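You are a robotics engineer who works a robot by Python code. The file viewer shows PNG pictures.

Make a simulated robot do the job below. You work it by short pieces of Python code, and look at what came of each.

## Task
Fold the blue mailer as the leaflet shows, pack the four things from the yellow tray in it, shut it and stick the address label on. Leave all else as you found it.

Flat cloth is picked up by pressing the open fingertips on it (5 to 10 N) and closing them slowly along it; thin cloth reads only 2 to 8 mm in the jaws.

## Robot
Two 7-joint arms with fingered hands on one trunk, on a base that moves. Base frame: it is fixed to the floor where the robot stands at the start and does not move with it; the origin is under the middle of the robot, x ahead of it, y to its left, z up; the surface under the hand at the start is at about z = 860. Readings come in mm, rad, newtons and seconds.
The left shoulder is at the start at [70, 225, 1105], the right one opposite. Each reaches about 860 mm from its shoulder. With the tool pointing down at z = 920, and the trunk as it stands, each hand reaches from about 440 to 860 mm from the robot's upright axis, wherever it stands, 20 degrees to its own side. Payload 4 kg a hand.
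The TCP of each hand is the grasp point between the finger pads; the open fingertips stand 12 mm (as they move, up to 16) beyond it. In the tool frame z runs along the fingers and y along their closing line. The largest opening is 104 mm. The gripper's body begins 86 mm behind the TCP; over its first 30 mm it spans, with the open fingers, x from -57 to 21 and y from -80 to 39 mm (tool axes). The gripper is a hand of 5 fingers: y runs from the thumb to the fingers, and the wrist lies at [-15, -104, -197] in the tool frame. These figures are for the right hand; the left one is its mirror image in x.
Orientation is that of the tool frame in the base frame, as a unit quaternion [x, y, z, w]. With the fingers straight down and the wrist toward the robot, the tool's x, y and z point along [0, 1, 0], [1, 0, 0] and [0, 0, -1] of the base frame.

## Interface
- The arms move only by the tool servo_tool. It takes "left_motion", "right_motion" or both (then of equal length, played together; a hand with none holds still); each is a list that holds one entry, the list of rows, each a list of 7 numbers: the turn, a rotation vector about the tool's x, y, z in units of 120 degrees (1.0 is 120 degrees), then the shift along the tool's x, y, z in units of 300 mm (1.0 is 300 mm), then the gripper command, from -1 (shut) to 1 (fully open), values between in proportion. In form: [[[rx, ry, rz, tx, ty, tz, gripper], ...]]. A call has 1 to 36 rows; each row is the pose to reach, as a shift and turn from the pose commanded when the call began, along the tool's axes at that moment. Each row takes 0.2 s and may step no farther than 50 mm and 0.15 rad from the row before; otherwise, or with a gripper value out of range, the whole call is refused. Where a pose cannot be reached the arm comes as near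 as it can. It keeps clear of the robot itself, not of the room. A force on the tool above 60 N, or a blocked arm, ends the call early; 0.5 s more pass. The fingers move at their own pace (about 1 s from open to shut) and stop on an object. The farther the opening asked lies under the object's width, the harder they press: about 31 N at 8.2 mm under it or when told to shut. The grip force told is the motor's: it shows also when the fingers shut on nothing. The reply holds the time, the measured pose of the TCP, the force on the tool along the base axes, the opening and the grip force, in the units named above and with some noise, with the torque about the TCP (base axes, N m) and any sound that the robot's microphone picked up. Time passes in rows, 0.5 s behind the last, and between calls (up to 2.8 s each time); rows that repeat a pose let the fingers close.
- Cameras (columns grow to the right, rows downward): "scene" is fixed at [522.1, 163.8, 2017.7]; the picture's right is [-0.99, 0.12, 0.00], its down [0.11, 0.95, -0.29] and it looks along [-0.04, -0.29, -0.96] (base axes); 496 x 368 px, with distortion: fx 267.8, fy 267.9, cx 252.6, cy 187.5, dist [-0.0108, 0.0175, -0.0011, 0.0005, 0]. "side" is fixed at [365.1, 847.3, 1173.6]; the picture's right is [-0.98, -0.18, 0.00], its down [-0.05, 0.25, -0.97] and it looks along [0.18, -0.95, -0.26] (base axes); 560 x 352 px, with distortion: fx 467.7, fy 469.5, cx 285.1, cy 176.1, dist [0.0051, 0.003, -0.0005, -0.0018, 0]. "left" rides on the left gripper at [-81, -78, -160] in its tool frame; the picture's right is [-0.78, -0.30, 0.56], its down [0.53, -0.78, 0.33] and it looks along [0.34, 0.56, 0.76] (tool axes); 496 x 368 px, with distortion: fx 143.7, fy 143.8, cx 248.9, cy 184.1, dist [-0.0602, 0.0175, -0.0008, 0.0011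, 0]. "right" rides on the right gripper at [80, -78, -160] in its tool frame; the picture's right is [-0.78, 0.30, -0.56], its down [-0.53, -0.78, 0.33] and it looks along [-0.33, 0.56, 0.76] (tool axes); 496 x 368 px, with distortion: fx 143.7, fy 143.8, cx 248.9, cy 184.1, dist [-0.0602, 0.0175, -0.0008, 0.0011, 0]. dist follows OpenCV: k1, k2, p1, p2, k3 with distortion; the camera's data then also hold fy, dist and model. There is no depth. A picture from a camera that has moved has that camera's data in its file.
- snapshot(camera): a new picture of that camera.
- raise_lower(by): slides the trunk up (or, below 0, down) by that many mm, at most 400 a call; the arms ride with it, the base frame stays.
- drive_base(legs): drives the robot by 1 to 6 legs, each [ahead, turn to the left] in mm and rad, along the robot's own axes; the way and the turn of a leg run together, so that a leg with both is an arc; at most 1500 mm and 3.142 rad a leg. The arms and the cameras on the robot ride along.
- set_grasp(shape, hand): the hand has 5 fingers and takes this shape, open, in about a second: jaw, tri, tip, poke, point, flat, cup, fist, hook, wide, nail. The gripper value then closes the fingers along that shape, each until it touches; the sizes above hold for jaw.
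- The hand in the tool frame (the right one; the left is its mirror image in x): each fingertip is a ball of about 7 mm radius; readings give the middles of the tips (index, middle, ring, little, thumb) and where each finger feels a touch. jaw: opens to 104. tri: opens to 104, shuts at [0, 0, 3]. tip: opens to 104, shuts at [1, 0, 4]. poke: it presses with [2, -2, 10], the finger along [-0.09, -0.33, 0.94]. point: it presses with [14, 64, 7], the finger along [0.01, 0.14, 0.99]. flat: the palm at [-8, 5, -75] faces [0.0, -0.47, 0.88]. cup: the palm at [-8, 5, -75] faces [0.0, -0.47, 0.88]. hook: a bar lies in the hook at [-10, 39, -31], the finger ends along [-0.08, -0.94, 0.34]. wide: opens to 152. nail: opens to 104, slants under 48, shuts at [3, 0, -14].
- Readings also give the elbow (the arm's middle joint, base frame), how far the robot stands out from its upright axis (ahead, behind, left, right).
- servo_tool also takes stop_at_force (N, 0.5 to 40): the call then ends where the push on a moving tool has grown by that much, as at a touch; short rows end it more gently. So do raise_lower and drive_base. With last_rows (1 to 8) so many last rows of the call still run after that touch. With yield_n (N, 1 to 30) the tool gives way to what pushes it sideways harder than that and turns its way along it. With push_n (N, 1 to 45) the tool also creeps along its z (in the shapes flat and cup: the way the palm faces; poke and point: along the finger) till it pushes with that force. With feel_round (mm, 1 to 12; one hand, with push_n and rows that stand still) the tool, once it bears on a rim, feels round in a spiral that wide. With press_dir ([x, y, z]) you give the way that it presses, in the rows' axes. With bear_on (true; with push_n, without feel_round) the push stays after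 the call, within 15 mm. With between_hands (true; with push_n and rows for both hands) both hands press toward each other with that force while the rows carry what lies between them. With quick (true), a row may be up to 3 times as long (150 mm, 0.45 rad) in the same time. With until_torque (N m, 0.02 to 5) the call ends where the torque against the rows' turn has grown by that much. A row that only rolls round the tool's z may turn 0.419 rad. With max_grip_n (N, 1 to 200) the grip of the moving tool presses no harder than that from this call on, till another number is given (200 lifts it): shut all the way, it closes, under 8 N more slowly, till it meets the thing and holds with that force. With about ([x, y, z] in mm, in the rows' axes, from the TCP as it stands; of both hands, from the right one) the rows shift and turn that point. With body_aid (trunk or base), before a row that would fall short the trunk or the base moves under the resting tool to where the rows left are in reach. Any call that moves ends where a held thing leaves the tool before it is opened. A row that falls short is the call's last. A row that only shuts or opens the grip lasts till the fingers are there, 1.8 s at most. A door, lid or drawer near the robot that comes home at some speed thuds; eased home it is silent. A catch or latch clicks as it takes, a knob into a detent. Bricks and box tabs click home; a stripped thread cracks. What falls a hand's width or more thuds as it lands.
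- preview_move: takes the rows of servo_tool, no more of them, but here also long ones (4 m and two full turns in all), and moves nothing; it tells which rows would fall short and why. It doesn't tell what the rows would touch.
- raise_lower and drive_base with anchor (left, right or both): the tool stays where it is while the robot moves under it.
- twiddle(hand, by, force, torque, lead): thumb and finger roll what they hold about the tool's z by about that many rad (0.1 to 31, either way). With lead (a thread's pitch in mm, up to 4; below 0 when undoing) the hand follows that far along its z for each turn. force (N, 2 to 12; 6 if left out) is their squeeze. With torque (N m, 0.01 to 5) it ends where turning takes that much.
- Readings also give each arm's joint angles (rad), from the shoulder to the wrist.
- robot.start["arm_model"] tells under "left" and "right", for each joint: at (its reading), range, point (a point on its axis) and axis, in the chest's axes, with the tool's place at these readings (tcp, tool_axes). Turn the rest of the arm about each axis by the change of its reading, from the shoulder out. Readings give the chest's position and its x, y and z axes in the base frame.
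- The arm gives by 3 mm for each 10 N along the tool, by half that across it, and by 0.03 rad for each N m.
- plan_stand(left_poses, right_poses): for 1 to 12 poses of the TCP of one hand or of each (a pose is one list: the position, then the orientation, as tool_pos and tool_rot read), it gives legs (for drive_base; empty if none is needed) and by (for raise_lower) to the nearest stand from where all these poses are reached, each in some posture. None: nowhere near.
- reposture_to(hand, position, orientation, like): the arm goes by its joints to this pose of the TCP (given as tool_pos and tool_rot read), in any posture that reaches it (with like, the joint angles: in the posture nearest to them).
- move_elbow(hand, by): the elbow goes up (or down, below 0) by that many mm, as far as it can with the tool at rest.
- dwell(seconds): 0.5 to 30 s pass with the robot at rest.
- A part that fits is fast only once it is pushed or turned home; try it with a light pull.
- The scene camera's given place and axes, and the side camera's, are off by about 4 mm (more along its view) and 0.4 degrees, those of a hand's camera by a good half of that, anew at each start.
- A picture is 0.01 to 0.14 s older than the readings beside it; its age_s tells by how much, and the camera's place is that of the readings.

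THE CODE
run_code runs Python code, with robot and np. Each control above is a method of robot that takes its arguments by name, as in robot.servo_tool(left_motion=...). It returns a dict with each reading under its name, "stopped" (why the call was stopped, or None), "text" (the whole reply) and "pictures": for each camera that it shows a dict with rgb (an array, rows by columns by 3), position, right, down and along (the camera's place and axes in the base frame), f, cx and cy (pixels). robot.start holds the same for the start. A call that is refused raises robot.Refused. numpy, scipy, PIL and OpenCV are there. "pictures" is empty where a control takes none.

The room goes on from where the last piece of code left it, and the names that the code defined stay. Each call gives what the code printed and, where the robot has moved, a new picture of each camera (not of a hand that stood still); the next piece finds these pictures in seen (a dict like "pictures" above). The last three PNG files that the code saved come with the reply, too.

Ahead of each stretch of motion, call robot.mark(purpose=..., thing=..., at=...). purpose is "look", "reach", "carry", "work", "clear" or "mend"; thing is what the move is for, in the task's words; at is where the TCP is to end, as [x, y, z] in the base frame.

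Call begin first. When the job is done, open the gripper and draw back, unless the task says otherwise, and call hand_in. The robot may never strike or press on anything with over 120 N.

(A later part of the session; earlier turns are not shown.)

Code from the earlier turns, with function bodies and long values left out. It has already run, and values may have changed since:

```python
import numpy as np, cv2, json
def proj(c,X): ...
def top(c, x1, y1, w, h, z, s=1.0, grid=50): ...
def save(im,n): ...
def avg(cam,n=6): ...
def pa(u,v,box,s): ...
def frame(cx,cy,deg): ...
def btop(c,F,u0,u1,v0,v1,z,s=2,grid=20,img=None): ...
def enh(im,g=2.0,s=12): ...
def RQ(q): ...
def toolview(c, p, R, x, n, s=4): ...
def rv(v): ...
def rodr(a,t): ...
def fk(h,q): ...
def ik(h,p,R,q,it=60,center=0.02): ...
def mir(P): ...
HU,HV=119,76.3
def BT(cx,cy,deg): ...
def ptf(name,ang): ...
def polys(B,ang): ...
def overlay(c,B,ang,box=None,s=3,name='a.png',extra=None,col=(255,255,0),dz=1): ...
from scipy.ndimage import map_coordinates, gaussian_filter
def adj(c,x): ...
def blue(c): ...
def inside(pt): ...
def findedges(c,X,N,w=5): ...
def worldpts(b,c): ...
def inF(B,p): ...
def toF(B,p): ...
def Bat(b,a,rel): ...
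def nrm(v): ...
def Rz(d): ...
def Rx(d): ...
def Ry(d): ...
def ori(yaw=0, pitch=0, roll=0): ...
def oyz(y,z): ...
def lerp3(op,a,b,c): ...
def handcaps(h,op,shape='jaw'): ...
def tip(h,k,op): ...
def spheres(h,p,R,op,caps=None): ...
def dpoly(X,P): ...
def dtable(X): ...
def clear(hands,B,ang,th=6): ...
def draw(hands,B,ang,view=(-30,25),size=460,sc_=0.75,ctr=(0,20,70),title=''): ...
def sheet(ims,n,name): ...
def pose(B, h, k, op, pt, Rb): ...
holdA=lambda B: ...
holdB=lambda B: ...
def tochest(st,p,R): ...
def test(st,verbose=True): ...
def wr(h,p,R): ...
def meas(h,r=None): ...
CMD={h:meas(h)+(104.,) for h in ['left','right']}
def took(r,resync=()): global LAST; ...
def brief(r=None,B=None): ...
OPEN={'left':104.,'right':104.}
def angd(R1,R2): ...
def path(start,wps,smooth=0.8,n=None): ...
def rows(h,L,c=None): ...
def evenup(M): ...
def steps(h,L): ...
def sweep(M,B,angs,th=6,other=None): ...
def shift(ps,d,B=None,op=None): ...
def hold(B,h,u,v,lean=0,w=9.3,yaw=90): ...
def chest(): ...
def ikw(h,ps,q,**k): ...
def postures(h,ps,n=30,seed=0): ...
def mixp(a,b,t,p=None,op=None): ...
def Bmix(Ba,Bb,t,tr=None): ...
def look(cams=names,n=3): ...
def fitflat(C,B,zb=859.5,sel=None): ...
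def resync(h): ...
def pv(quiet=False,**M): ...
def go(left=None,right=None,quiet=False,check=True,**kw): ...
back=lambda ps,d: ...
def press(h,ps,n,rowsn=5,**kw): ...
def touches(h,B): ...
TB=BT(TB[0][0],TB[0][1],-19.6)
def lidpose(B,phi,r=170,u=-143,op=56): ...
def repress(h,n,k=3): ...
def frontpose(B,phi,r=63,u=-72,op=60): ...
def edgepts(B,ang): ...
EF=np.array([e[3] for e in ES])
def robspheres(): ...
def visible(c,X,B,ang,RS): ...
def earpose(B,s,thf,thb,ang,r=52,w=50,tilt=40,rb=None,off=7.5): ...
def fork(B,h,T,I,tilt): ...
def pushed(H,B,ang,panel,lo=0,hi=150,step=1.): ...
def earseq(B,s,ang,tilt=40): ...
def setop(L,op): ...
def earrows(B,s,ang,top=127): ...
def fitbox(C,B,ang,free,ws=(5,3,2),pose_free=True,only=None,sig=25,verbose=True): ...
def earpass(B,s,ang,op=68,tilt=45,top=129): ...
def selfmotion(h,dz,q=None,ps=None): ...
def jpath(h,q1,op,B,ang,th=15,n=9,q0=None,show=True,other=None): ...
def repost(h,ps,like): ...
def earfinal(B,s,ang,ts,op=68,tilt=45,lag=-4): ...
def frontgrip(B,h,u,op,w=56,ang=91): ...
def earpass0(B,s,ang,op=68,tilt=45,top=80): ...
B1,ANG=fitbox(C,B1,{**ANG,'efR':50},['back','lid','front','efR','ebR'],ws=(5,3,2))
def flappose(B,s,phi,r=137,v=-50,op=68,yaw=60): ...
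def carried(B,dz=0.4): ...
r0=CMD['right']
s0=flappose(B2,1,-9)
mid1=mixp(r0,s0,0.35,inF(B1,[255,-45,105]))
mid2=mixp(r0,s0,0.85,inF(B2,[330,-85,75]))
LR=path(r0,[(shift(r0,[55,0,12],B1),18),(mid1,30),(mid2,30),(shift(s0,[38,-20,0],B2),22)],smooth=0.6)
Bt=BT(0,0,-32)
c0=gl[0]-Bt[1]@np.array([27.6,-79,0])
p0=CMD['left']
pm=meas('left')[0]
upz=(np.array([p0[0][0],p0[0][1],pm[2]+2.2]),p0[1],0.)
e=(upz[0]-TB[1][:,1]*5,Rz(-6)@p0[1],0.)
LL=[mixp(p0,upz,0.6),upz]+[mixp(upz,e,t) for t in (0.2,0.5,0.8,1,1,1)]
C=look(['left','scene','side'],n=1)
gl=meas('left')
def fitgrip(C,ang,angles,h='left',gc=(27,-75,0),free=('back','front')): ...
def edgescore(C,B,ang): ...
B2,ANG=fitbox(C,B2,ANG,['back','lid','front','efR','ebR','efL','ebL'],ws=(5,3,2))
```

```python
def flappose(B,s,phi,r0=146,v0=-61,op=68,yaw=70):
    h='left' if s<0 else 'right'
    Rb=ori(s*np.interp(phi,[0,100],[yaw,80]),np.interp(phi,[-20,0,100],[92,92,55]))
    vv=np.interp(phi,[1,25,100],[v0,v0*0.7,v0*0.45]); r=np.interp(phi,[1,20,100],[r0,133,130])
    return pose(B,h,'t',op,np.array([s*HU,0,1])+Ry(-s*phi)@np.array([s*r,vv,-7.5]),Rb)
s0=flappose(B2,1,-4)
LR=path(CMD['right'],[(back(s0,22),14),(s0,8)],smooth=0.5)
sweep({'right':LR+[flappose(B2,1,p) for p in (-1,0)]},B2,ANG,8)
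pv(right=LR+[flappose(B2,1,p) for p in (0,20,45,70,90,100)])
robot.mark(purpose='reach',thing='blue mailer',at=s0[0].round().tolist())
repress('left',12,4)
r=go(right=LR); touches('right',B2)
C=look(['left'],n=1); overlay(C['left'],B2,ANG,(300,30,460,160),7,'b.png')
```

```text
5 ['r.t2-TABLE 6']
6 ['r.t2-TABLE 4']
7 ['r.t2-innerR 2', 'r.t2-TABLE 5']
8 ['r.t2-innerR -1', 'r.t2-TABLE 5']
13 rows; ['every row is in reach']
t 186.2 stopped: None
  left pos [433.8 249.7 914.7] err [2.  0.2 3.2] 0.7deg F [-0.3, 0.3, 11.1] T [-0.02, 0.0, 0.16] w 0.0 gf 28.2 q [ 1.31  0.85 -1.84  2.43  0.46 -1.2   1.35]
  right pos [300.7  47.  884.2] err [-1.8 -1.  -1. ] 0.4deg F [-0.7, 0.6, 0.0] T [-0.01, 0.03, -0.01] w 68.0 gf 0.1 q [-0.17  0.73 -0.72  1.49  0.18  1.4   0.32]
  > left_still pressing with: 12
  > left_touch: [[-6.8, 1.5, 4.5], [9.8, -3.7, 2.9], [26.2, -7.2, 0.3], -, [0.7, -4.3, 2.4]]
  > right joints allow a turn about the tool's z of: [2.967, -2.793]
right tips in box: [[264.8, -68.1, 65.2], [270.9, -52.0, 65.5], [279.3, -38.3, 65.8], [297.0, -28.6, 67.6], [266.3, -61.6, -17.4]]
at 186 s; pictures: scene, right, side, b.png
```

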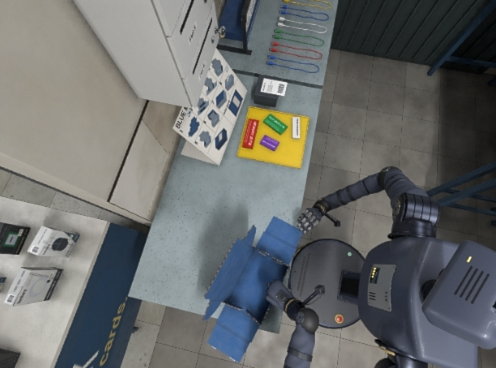

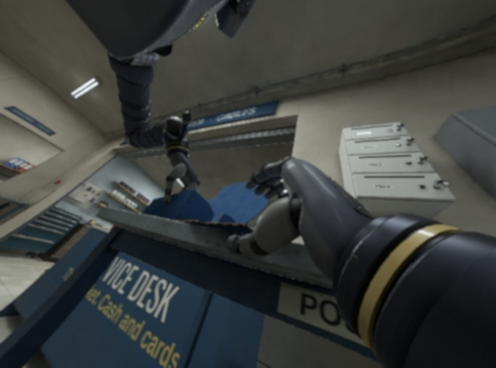

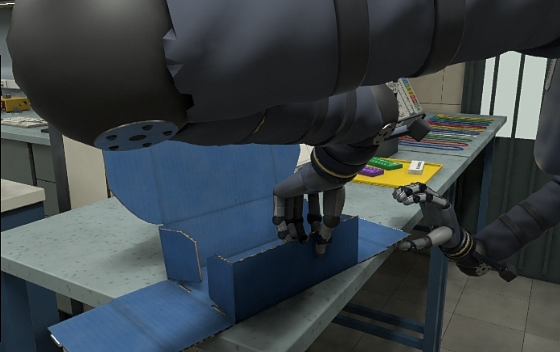

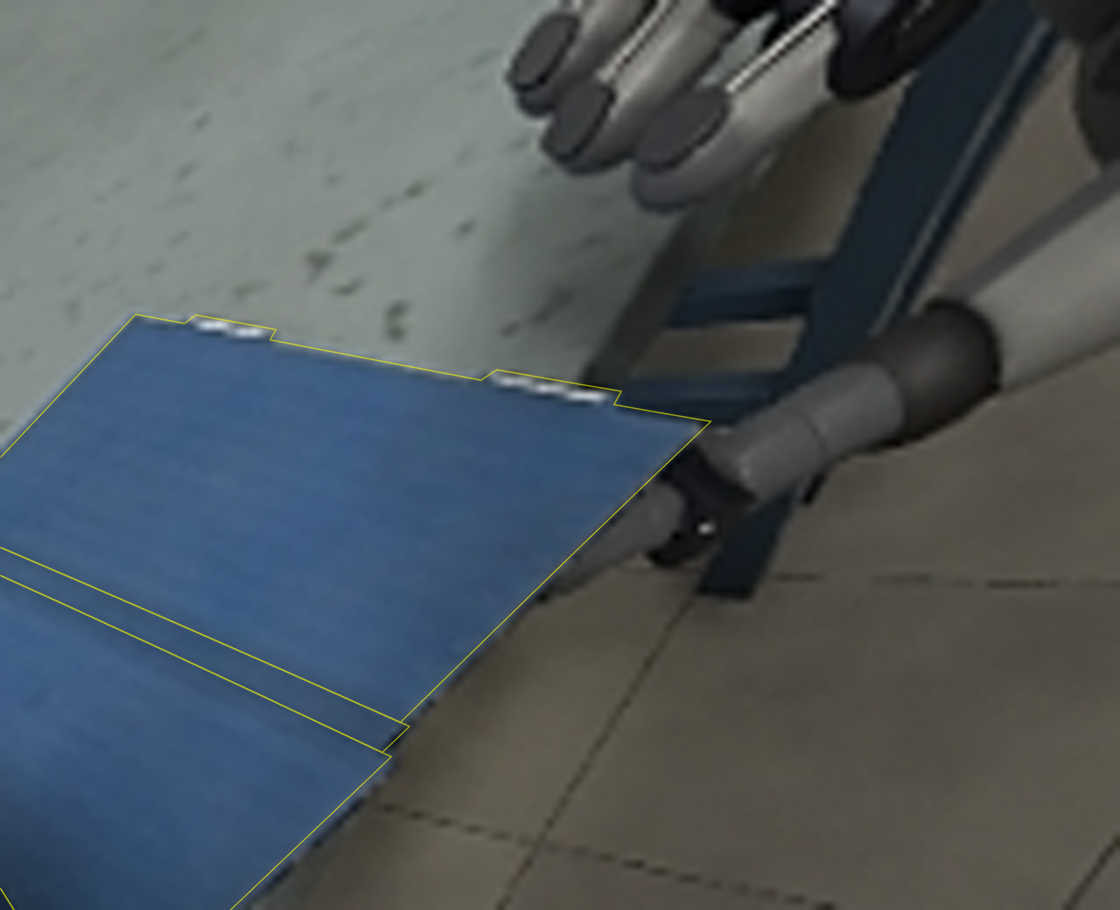

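```python
LR=[flappose(B2,1,p) for p in (-1,2,6,11,17,24,31,38,45,52,59,65,65)]
robot.mark(purpose='work',thing='blue mailer',at=flappose(B2,1,102)[0].round().tolist())
r=go(right=LR); touches('right',B2)
C=look(n=1); Bx,ax=fitbox(C,B2,{**ANG,'sideR':55,'spineR':10,'innerR':10},['back','front','efR','ebR','sideR','innerR'],ws=(6,4,3,2))
overlay(C['left'],Bx,ax,(200,0,496,260),4,'b.png')
```

```text
t 189.3 stopped: None
  left pos [433.5 249.8 914.6] err [1.7 0.3 3.1] 0.7deg F [1.6, 0.5, 11.6] T [0.02, -0.07, 0.18] w 0.0 gf 27.7 q [ 1.31  0.85 -1.84  2.43  0.45 -1.2   1.35]
  right pos [ 384.2  112.3 1015.8] err [-0.9  0.6 -0.8] 0.6deg F [-0.5, -1.8, -1.0] T [0.01, 0.06, 0.02] w 66.4 gf 0.1 q [ 0.08  0.98 -0.75  2.18  0.22  0.4   0.52]
  > left_still pressing with: 12
  > left_touch: [[-6.6, 0.6, 4.5], [10.2, -3.3, 3.1], [25.8, -7.1, 0.0], -, [0.6, -4.2, 2.3]]
  > right_touch: [-, -, -, -, [0.9, -36.5, 7.6]]
  > right joints allow a turn about the tool's z of: [1.222, -3.142]
right touch in box: [None, None, None, None, [174.7, -35.0, 119.2]]
right tips in box: [[147.7, -34.1, 192.0], [151.8, -17.4, 192.4], [158.4, -2.8, 194.1], [173.0, 9.2, 201.2], [180.8, -34.9, 116.0]]
{'scene': 412, 'side': 336, 'left': 314, 'right': 202} pose [508.1 231.5 -35.2] {'back': 78.8, 'front': 91.9, 'efR': 83.7, 'ebR': 86.0, 'sideR': 57.7, 'innerR': 11.0} med 0.78
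at 189 s; pictures: scene, right, side, b.png
```

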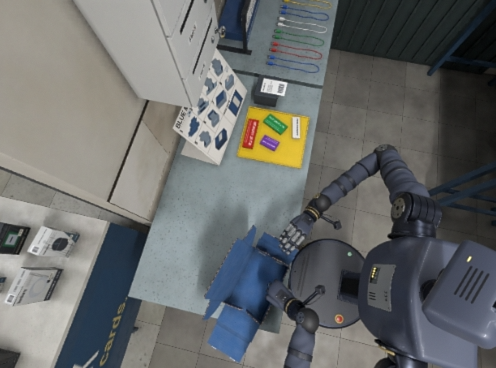

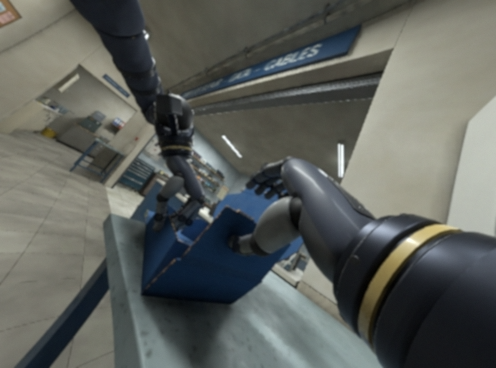

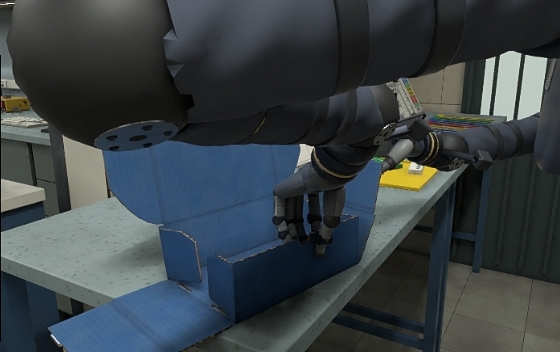

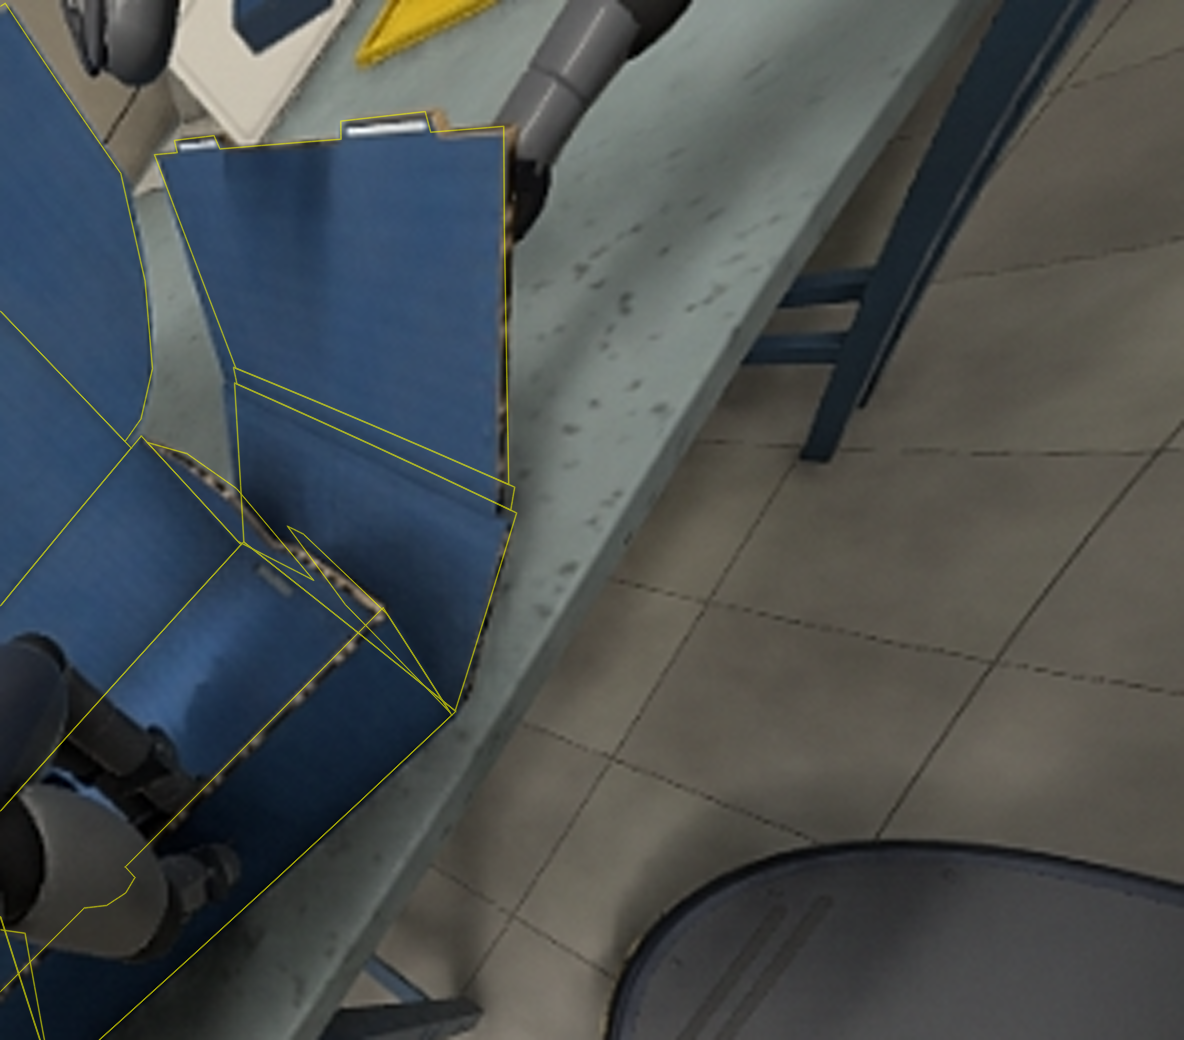

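```python
LR=[flappose(B2,1,p) for p in (71,78,85,91,96,100,102,102,102)]
r=go(right=LR); touches('right',B2)
C=look(n=1); Bx,ax=fitbox(C,B2,{**ANG,'sideR':90,'spineR':12,'innerR':14},['back','front','efR','ebR','sideR','innerR'],ws=(6,4,3,2))
overlay(C['left'],Bx,ax,(200,0,496,260),4,'b.png'); overlay(C['right'],Bx,ax,(100,120,330,330),5,'a.png')
```

```text
t 191.2 stopped: None
  left pos [433.3 249.9 914.6] err [1.5 0.4 3.1] 0.7deg F [0.8, 0.4, 10.6] T [0.0, -0.04, 0.14] w 0.0 gf 27.9 q [ 1.31  0.85 -1.84  2.43  0.45 -1.2   1.35]
  right pos [ 442.   181.3 1025.3] err [-1.7  0.  -0.2] 0.8deg F [-2.0, -2.0, 0.2] T [-0.09, 0.08, -0.01] w 68.4 gf 0.0 q [ 0.62  0.84 -1.16  2.19  0.2  -0.04  0.7 ]
  > left_mean force: [1.65, 0.92, 11.49]
  > left_still pressing with: 12
  > left_touch: [[-7.4, 1.5, 4.0], [10.2, -2.3, 3.4], [26.0, -7.3, -0.2], -, [1.4, -4.4, 1.7]]
  > right_mean force: [-1.36, -2.61, 0.31]
  > right_touch: [-, -, -, -, [4.1, -48.3, 10.8]]
  > right joints allow a turn about the tool's z of: [1.571, -4.538]
right touch in box: [None, None, None, None, [96.9, -32.4, 119.8]]
right tips in box: [[50.6, -26.5, 196.2], [53.5, -9.6, 196.5], [58.7, 5.5, 198.8], [70.6, 18.8, 208.4], [100.8, -29.5, 129.0]]
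{'scene': 331, 'side': 289, 'left': 273, 'right': 184} pose [505.7 227.8 -35.1] {'back': 78.6, 'front': 90.7, 'efR': 95.6, 'ebR': 97.7, 'sideR': 91.3, 'innerR': 23.5} med 0.56
at 191 s; pictures: scene, right, side, b.png, a.png
```

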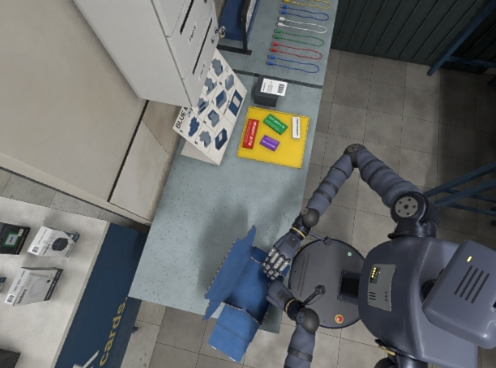

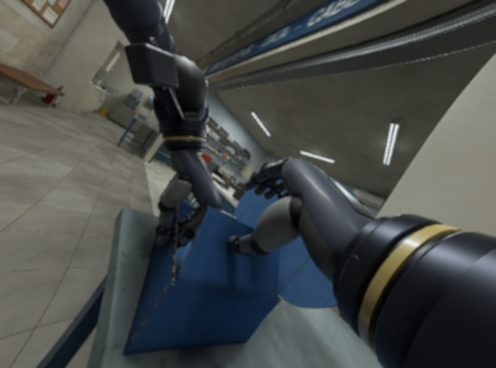

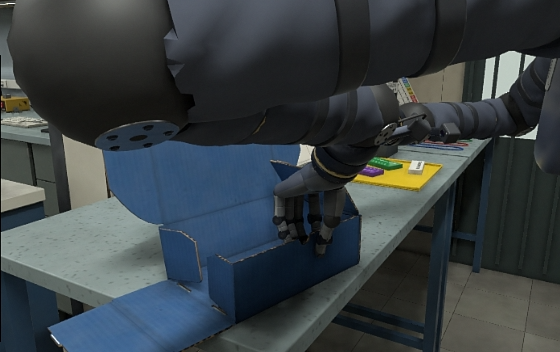

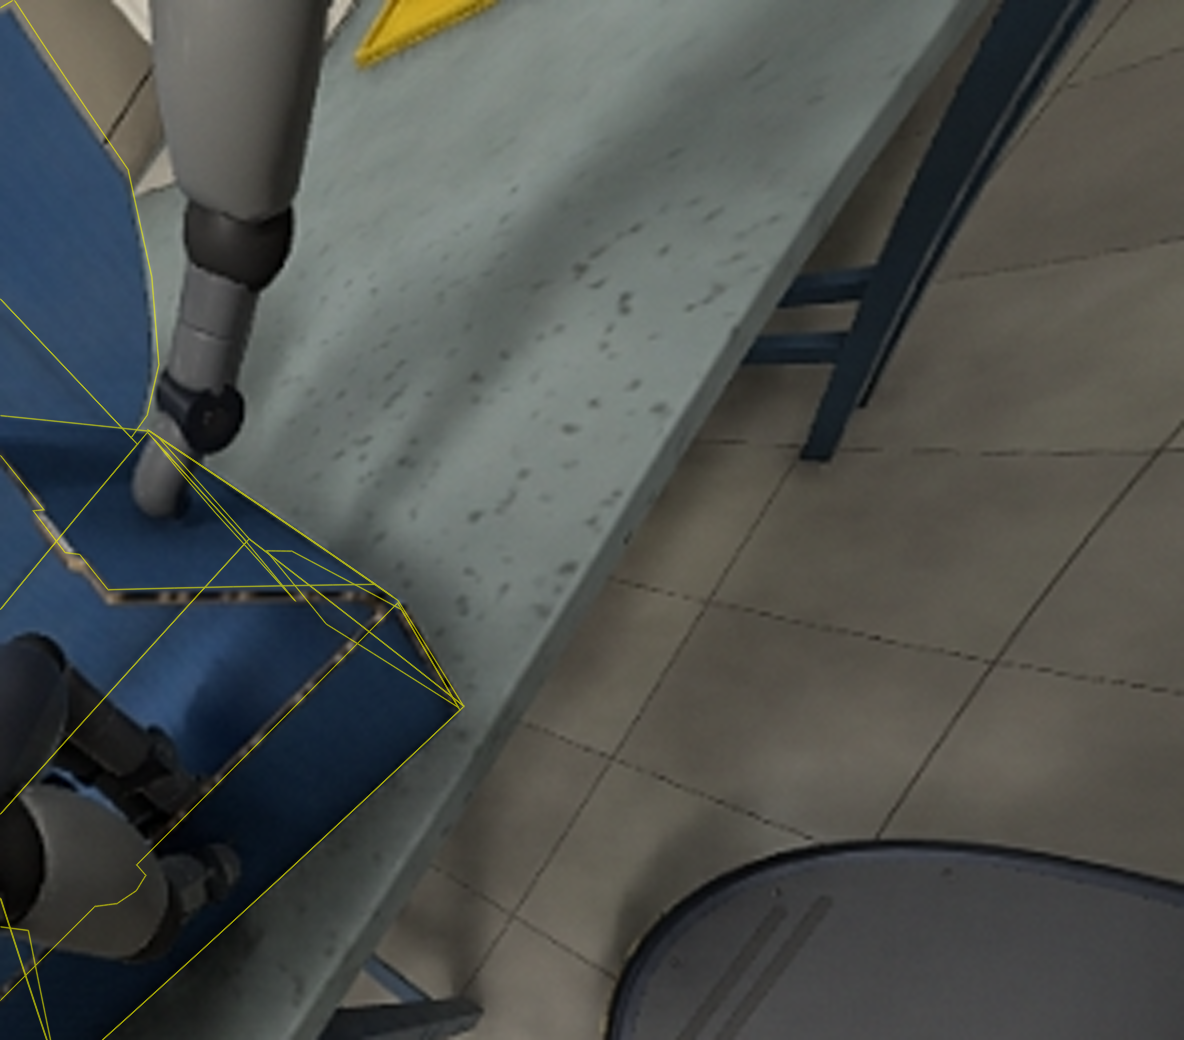

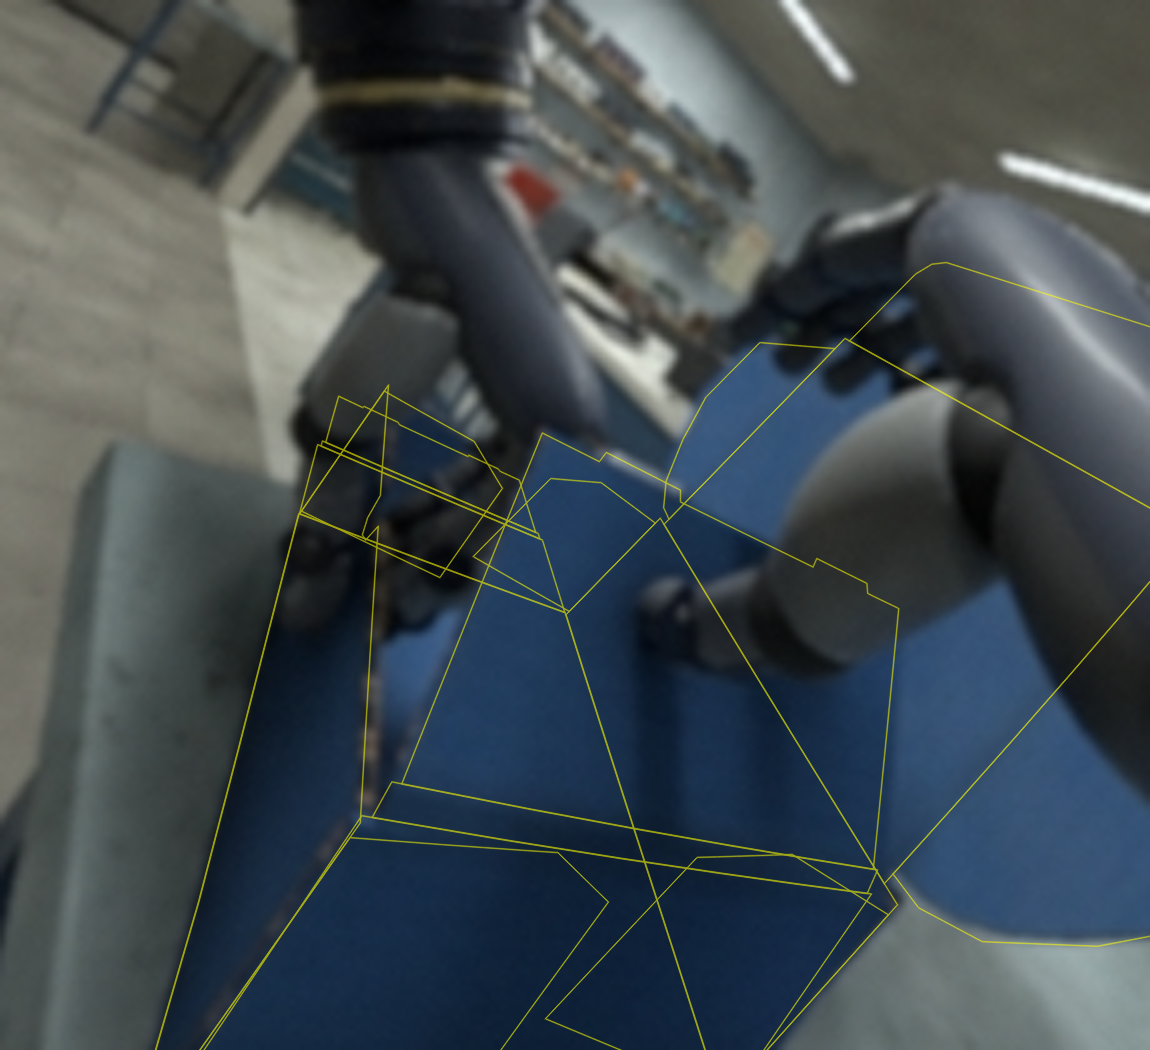

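```python
ANG={'back':79,'lid':0,'front':88,'efL':98,'ebL':96,'efR':92,'ebR':92,'sideR':62,'spineR':3,'innerR':8}
def holdop(B,h,u,v,op=80,w=11.):
    s=1 if h=='right' else -1
    return pose(B,h,'t',op,(s*u,v,w),ori(s*90,0.5))
hC=holdop(B2,'right',96,-4)
r0=CMD['right']
wpR=[(flappose(B2,1,88),18),(shift(flappose(B2,1,66),[0,0,10]),22),(mixp(r0,hC,0.45,inF(B2,[165,-20,205]),75),28),(mixp(r0,hC,0.95,inF(B2,[70,-4,140]),80),32),(shift(hC,[0,0,60]),30),(shift(hC,[0,0,12]),22),(hC,8)]
LR=path(r0,wpR,smooth=0.6)
def flapL(B,phi,op=62):
    Rb=ori(np.interp(phi,[0,30,90],[-32,-45,-85]),np.interp(phi,[-20,0,90],[88,88,60]))
    return pose(B,'left','t',op,np.array([-HU,0,1])+Ry(phi)@np.array([-128,np.interp(phi,[0,90],[-48,-20]),-7.5]),Rb)
f0=flapL(B2,-7); p0=CMD['left']; pm=meas('left')[0]
a0=(np.array([p0[0][0],p0[0][1],pm[2]+1]),p0[1],50.)
wpL=[(a0,5),(mixp(a0,f0,0.03,inF(B2,[27,-66,100]),50),20),(mixp(a0,f0,0.35,inF(B2,[-70,-70,115]),62),30),(mixp(a0,f0,0.8,inF(B2,[-205,-125,85]),62),38),(shift(f0,[-18,-45,2],B2),30),(f0,15)]
LL=path(p0,wpL,smooth=0.6); print(len(LL),len(LR),steps('left',LL),steps('right',LR))
LL=[p0]*5+LL
sweep({'left':LL,'right':LR},B2,ANG,5)
for p in (0,20,45,70,90): print(p,[x for x in clear({'left':flapL(B2,p),'right':hC},B2,{**ANG,'sideL':p},8) if 'base' not in x and 'TABLE' not in x])
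M=evenup({'left':LL,'right':LR})
pv(left=M['left']+[flapL(B2,p) for p in (0,20,45,70,90)],right=M['right'])
```

```text
22 21 (np.float64(29.519160241584192), np.float64(0.1232083221497255)) (np.float64(29.71453445692596), np.float64(0.12348021615923677))
0 ['l.t2-front -6']
1 ['l.t2-front -6', 'r.t0-innerR 3']
2 ['l.t2-front -6', 'r.t0-innerR -9']
3 ['l.t2-front -6', 'r.t1-innerR -9']
4 ['l.t2-front -6', 'r.t2-innerR -8']
5 ['l.t2-front -1', 'r.t2-innerR -2']
6 ['r.t2-innerR 0']
7 ['r.t2-innerR 4']
19 ['r.m2-base 4']
20 ['r.m2-base 1', 'r.m2-TABLE 3']
21 ['r.m2-base 1', 'r.m2-TABLE 3']
22 ['r.m2-base 1', 'r.m2-TABLE 3']
23 ['r.m2-base 1', 'r.m2-TABLE 3']
24 ['r.m2-base 1', 'r.m2-TABLE 3']
25 ['r.m2-base 1', 'r.m2-TABLE 3']
26 ['r.m2-base 1', 'r.m2-TABLE 3']
0 ['l.t1-innerL -2']
20 ['l.t2-innerL -1']
45 ['l.t2-innerL -1']
70 ['l.t2-innerL -1']
90 ['l.t2-innerL -1']
32 rows; ['left hand would fall short: row 11, 12, 13, 14, 15, 16, 17, 18, 19, 20, 21, 22, 23, 24, 25, 26, 27, 28, 29, 30, 31, 32 (row 11: joint 4 at its end (1 is at the shoulder); short by 7.0 mm and 0.035 rad; another posture of the arm reaches the last pose; with body_aid the robot looks for a place from which the rows are in reach)']
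at 191 s; pictures: scene, side
```

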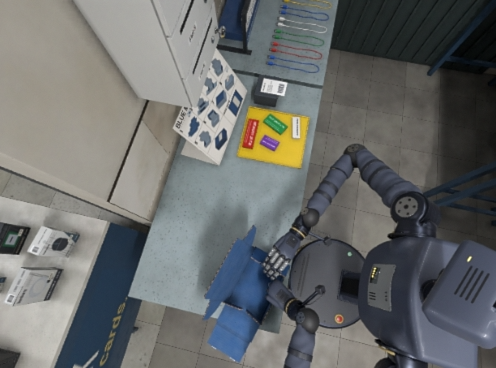

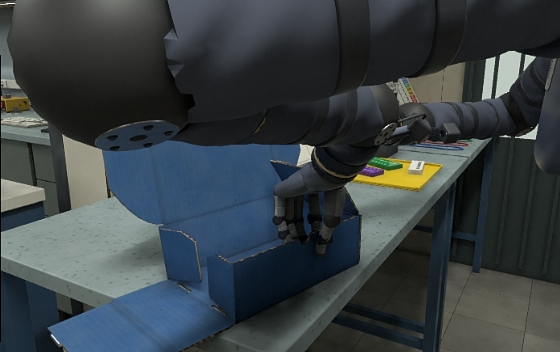

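```python
def shd(h,ps):
    c,Q=chest(); return np.linalg.norm(wr(h,ps[0],ps[1])-(c+Q@np.array([70,225 if h=='left' else -225,0])))
def P_(B,h,pt,yaw,pitch,op,k='t',roll=0): return pose(B,h,k,op,pt,ori(yaw,pitch,roll))
wpR=[(flappose(B2,1,86),18),(flappose(B2,1,62),22),(shift(flappose(B2,1,62),[12,0,35],B2),22),(mixp(r0,hC,0.45,inF(B2,[160,-20,215]),75),28),(mixp(r0,hC,0.95,inF(B2,[66,-4,140]),80),32),(shift(hC,[0,0,60]),30),(shift(hC,[0,0,12]),22),(hC,8)]
LR=path(r0,wpR,smooth=0.6)
for v in ([(27,-104,78),-14,25,(-10,-106,88),-30,50,(-120,-125,60),-35,70],[(27,-100,88),-20,15,(-20,-90,98),-45,40,(-150,-115,70),-40,70]):
    wpL=[(a0,5),(P_(B2,'left',v[0],v[1],v[2],50),20),(P_(B2,'left',v[3],v[4],v[5],55),30),(P_(B2,'left',v[6],v[7],v[8],62),38),(shift(f0,[0,-50,6],B2),30),(f0,15)]
    LL=[p0]*5+path(p0,wpL,smooth=0.6); print([round(shd('left',p)) for p in LL[4:]])
    M=evenup({'left':LL,'right':LR})
    for i in range(6,len(M['left'])):
        c=[x for x in clear({h:M[h][i] for h in M},B2,ANG,5) if 'base' not in x and 'r.m2-TABLE' not in x]
        if c: print(i,c)
    if pv(left=M['left']+[flapL(B2,p) for p in (0,20,45,70,90)],right=M['right']): break
```

```text
[264, 263, 262, 256, 241, 226, 217, 215, 221, 234, 252, 279, 317, 359, 401, 438, 473, 508, 543, 571, 582, 588, 593, 596]
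33 rows; ['left hand would fall short: row 10, 11, 12, 13, 14, 15, 16, 17, 18 (row 10: joint 4 at its end (1 is at the shoulder); short by 8.0 mm and 0.087 rad; another posture of the arm reaches the last pose; with body_aid the robot looks for a place from which the rows are in reach)']
[264, 263, 262, 257, 241, 227, 224, 231, 244, 262, 283, 307, 336, 369, 405, 440, 474, 509, 543, 571, 582, 588, 593, 596]
33 rows; ['left hand would fall short: row 10, 11, 12, 13 (row 10: joint 4 at its end (1 is at the shoulder); short by 12.0 mm and 0.07 rad; another posture of the arm reaches the last pose; with body_aid the robot looks for a place from which the rows are in reach)']
at 191 s; pictures: scene, side
```

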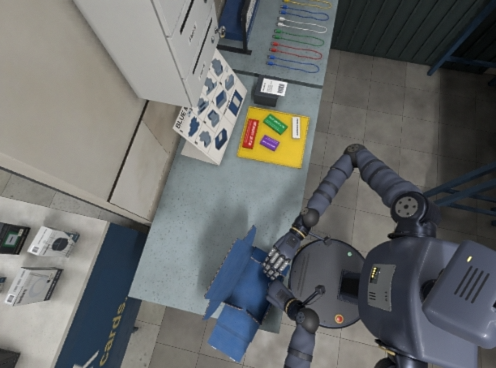

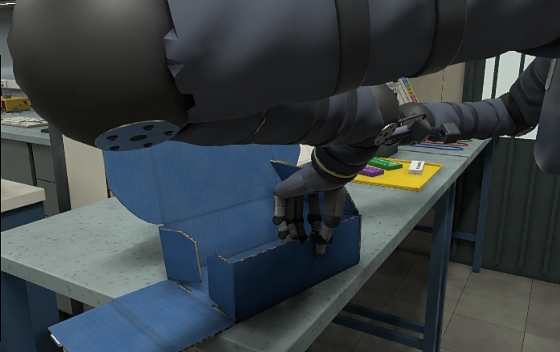

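```python
for v in ([(24,-90,92),-18,-10,(-45,-40,102),-50,5,(-175,-70,100),-45,45],):
    wpL=[(a0,5),(P_(B2,'left',v[0],v[1],v[2],44),20),(P_(B2,'left',v[3],v[4],v[5],55),30),(P_(B2,'left',v[6],v[7],v[8],62),38),(shift(f0,[12,-62,45],B2),35),(shift(f0,[0,-50,4],B2),25),(f0,15)]
    LL=[p0]*3+path(p0,wpL,smooth=0.6); print([round(shd('left',p)) for p in LL[4:]])
    M=evenup({'left':LL,'right':LR})
    for i in range(4,len(M['left'])):
        c=[x for x in clear({h:M[h][i] for h in M},B2,ANG,5) if 'base' not in x and 'r.m2-TABLE' not in x]
        if c: print(i,c)
    if pv(left=M['left']+[flapL(B2,p) for p in (0,20,45,70,90)],right=M['right']): break
```

```text
[263, 265, 275, 288, 294, 301, 311, 325, 335, 335, 339, 349, 365, 384, 403, 421, 440, 462, 486, 510, 534, 557, 576, 584, 589, 593, 596]
4 ['r.t2-innerR -7']
36 rows; ['every row is in reach']
at 191 s; pictures: scene, side
```

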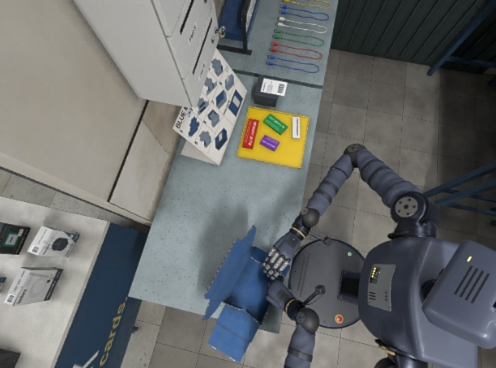

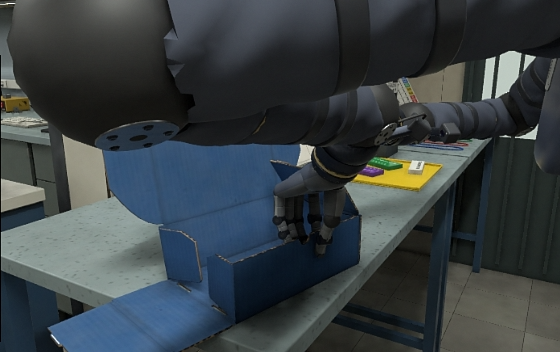

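```python
LL=[p0]*5+path(p0,wpL,smooth=0.6)
M=evenup({'left':LL,'right':LR})
for i in range(5,len(M['left'])):
    c=[x for x in clear({h:M[h][i] for h in M},B2,ANG,5) if 'base' not in x and 'r.m2-TABLE' not in x]
    if c: print(i,c)
robot.mark(purpose='reach',thing='blue mailer',at=f0[0].round().tolist())
r=go(left=LL,right=LR,quiet=True)
repress('right',15,6); brief()
C=look(n=1); B2,ANG=fitbox(C,B2,ANG,['back','front','efL','ebL','sideR','innerR'],ws=(8,5,3,2))
touches('left',B2); touches('right',B2)
overlay(C['side'],B2,ANG,(60,40,420,352),3.6,'a.png'); overlay(C['right'],B2,ANG,(0,20,400,368),3,'b.png')
```

```text
5 ['l.t2-front -1']
t 202.3 stopped: None
  left pos [606.9 462.8 876.1] err [-2.2  2.8 -0.9] 0.2deg F [0.5, -0.2, 0.0] T [0.02, -0.02, -0.02] w 61.2 gf 0.0 q [ 0.09  0.32  0.5   0.87  2.44 -1.72 -2.01]
  right pos [474.8 195.2 874. ] err [-0.3 -0.1  4.4] 0.4deg F [-1.7, -0.8, 14.8] T [0.24, -0.24, 0.05] w 79.5 gf 0.1 q [ 1.84  0.09 -2.47  1.78  0.45 -0.08  1.4 ]
  > left_mean force: [-0.1, -0.1, -0.06]
  > right_mean force: [-1.97, -0.65, 13.51]
  > right_still pressing with: 15
  > right_touch: [-, [-8.8, 46.8, 12.0], -, -, [3.8, -54.3, 9.9]]
  > right joints allow a turn about the tool's z of: [2.793, -1.92]
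{'scene': 370, 'side': 438, 'left': 261, 'right': 225} pose [509.2 232.2 -35.7] {'back': 79.9, 'front': 88.8, 'efL': 100.4, 'ebL': 99.6, 'sideR': 56.7, 'innerR': 4.8} med 0.67
left tips in box: [[-236.5, -54.7, 53.4], [-251.4, -45.4, 53.3], [-267.8, -39.3, 54.0], [-286.5, -42.1, 58.2], [-243.6, -53.8, -22.7]]
right touch in box: [None, [3.0, 1.9, 2.7], None, None, [104.3, -9.5, 3.3]]
right tips in box: [[3.7, -13.0, 10.6], [4.4, 4.6, 10.7], [2.6, 19.6, 14.7], [1.6, 36.1, 29.3], [98.1, -5.8, 9.7]]
at 202 s; pictures: scene, right, left, side, a.png, b.png
```

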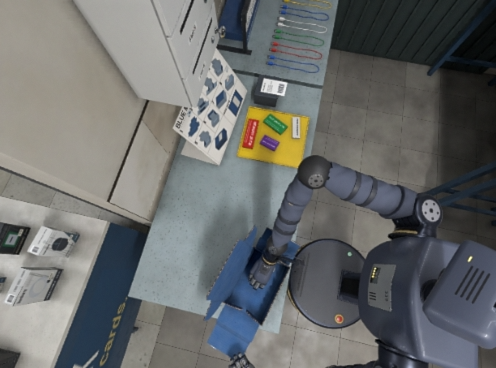

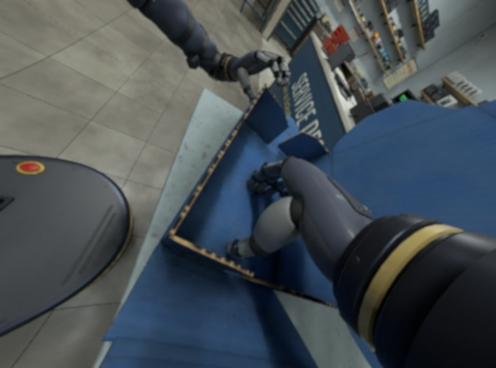

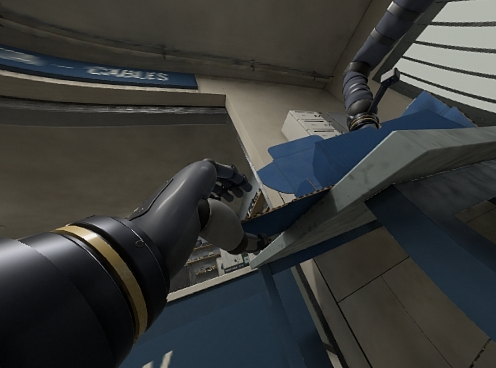

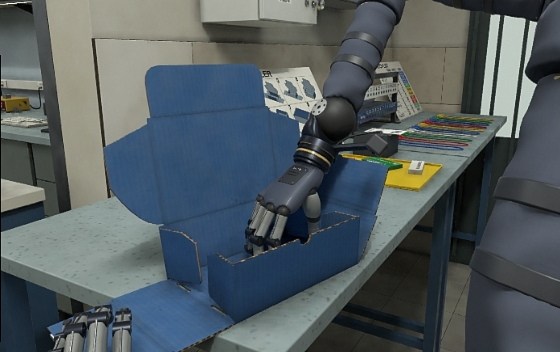

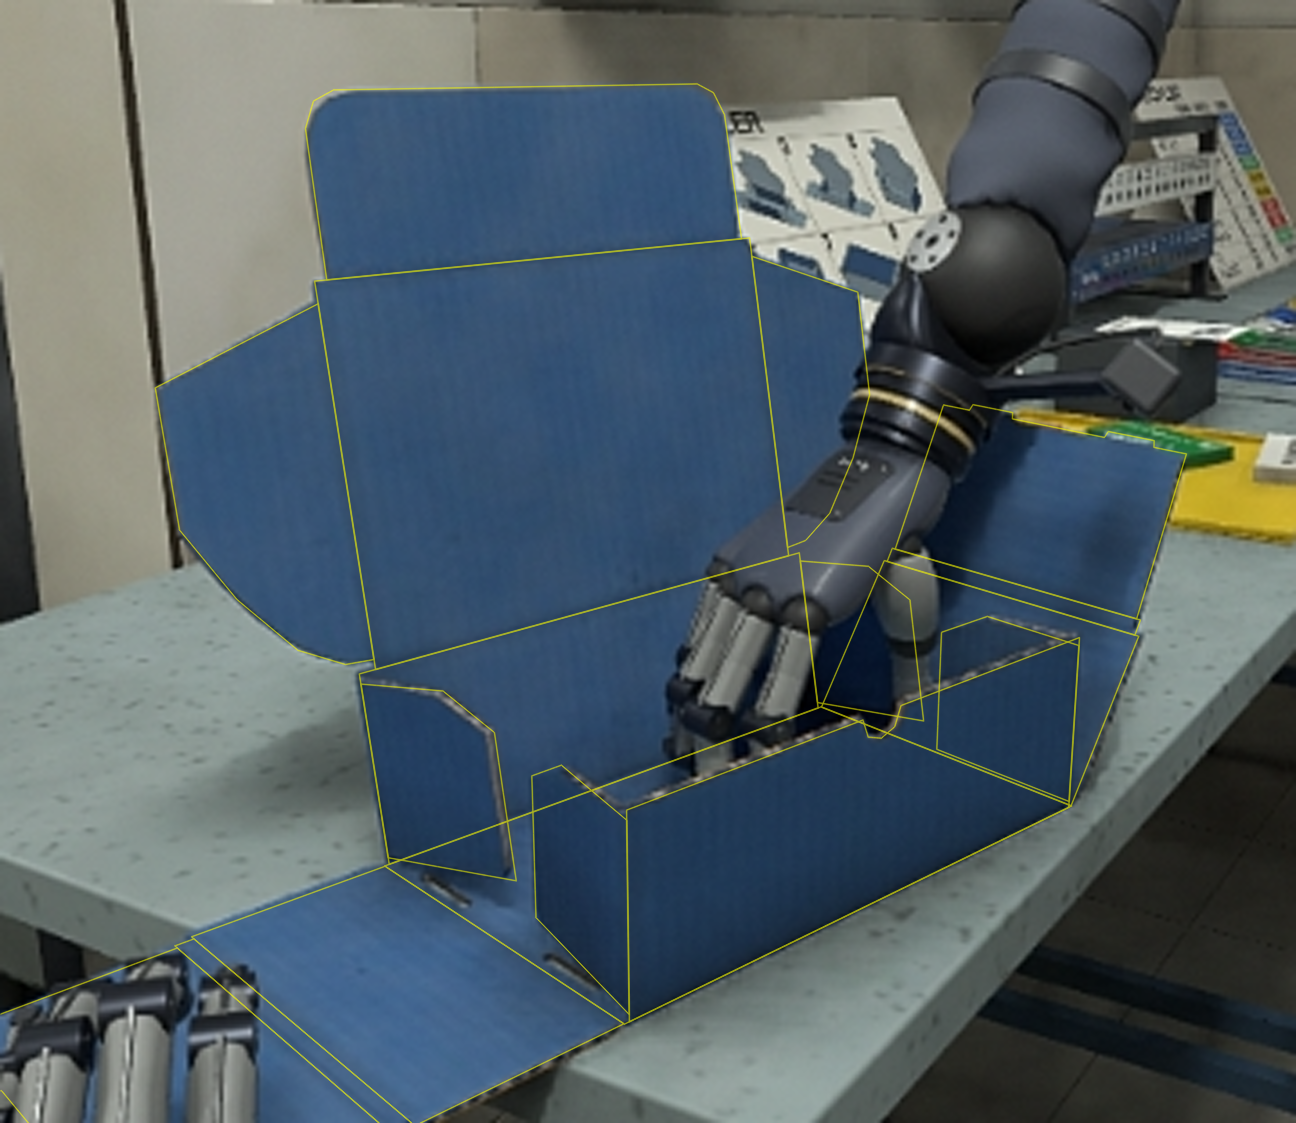

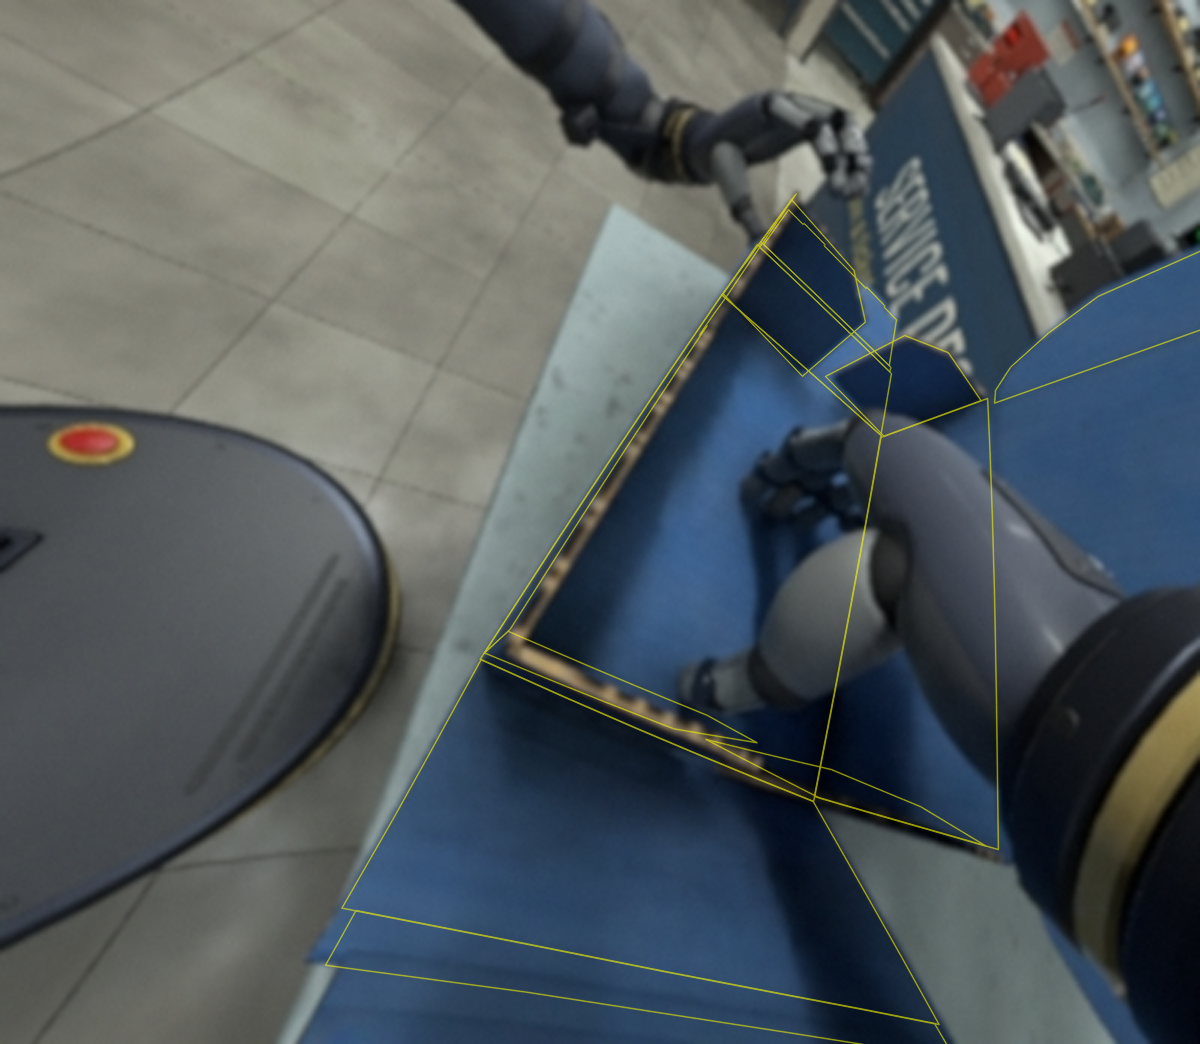

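```python
import inspect
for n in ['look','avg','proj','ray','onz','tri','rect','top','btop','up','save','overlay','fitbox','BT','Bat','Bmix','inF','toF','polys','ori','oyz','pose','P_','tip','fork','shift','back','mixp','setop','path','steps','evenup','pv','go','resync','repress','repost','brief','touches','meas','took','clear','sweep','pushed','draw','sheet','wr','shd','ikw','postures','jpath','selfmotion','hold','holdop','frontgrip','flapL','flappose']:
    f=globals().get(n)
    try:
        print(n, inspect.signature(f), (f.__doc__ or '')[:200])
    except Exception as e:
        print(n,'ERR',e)
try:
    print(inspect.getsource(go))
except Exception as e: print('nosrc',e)
print(ANG); print(B2); print(CMD); print(OPEN)
C=look(['scene','side','left','right'],3)
save(np.vstack([np.hstack([C['scene']['rgb'],C['left']['rgb']]),np.hstack([C['right']['rgb'],np.zeros_like(C['right']['rgb'])])]).astype(np.uint8),'a.png') if False else None
```

```text
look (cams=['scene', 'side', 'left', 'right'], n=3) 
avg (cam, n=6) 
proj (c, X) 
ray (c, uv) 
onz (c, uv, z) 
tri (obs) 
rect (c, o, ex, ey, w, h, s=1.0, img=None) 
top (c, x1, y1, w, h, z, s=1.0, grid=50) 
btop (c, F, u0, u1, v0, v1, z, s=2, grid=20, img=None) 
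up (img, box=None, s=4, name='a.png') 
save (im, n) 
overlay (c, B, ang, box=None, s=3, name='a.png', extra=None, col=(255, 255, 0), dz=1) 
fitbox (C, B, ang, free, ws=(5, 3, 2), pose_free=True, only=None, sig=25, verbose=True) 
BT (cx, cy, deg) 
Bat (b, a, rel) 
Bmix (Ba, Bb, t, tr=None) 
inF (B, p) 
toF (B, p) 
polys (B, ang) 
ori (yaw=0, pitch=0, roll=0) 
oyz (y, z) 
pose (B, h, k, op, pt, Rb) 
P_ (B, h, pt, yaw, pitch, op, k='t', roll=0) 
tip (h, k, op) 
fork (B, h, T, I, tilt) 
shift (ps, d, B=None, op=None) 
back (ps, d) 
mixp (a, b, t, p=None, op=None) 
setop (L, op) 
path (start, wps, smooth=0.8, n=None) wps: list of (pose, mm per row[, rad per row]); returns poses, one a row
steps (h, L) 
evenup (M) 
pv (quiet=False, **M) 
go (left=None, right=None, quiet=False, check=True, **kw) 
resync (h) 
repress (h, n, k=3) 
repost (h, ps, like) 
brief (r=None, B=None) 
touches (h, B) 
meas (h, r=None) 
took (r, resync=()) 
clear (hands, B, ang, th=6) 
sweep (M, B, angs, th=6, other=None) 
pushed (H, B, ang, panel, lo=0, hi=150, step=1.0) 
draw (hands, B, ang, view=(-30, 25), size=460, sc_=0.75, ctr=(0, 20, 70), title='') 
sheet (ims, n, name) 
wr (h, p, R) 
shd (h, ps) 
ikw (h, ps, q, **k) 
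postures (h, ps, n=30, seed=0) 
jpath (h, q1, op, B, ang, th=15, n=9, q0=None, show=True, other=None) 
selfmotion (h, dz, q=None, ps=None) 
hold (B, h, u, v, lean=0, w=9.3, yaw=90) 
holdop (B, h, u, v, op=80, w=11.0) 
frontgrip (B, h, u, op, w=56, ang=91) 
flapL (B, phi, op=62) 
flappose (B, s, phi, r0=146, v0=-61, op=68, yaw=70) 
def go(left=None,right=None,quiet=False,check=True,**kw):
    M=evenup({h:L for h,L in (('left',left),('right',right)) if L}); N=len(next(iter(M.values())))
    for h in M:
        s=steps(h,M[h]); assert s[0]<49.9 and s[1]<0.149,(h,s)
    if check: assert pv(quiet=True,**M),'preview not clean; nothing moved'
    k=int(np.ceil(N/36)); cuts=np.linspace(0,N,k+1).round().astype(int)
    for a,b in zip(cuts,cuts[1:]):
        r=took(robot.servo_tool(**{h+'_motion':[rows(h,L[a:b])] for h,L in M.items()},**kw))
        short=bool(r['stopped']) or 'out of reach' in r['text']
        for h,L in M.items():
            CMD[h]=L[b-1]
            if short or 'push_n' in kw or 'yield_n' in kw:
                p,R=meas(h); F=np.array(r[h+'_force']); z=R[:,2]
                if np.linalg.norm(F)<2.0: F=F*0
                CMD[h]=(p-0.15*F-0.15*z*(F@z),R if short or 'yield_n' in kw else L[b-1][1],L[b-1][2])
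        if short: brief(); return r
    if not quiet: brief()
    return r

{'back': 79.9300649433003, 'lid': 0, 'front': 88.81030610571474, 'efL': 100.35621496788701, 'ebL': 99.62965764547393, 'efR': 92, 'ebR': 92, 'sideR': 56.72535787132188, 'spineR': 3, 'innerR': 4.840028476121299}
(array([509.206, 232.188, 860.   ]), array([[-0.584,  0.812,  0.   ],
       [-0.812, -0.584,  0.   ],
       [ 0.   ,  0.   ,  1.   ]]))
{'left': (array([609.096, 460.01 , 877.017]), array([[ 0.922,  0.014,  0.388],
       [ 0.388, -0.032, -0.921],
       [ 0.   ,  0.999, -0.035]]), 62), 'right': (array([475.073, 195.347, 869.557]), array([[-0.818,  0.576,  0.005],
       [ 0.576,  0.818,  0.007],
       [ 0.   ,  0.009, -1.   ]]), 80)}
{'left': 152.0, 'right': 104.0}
at 202 s; pictures: none, as the robot has not moved
```

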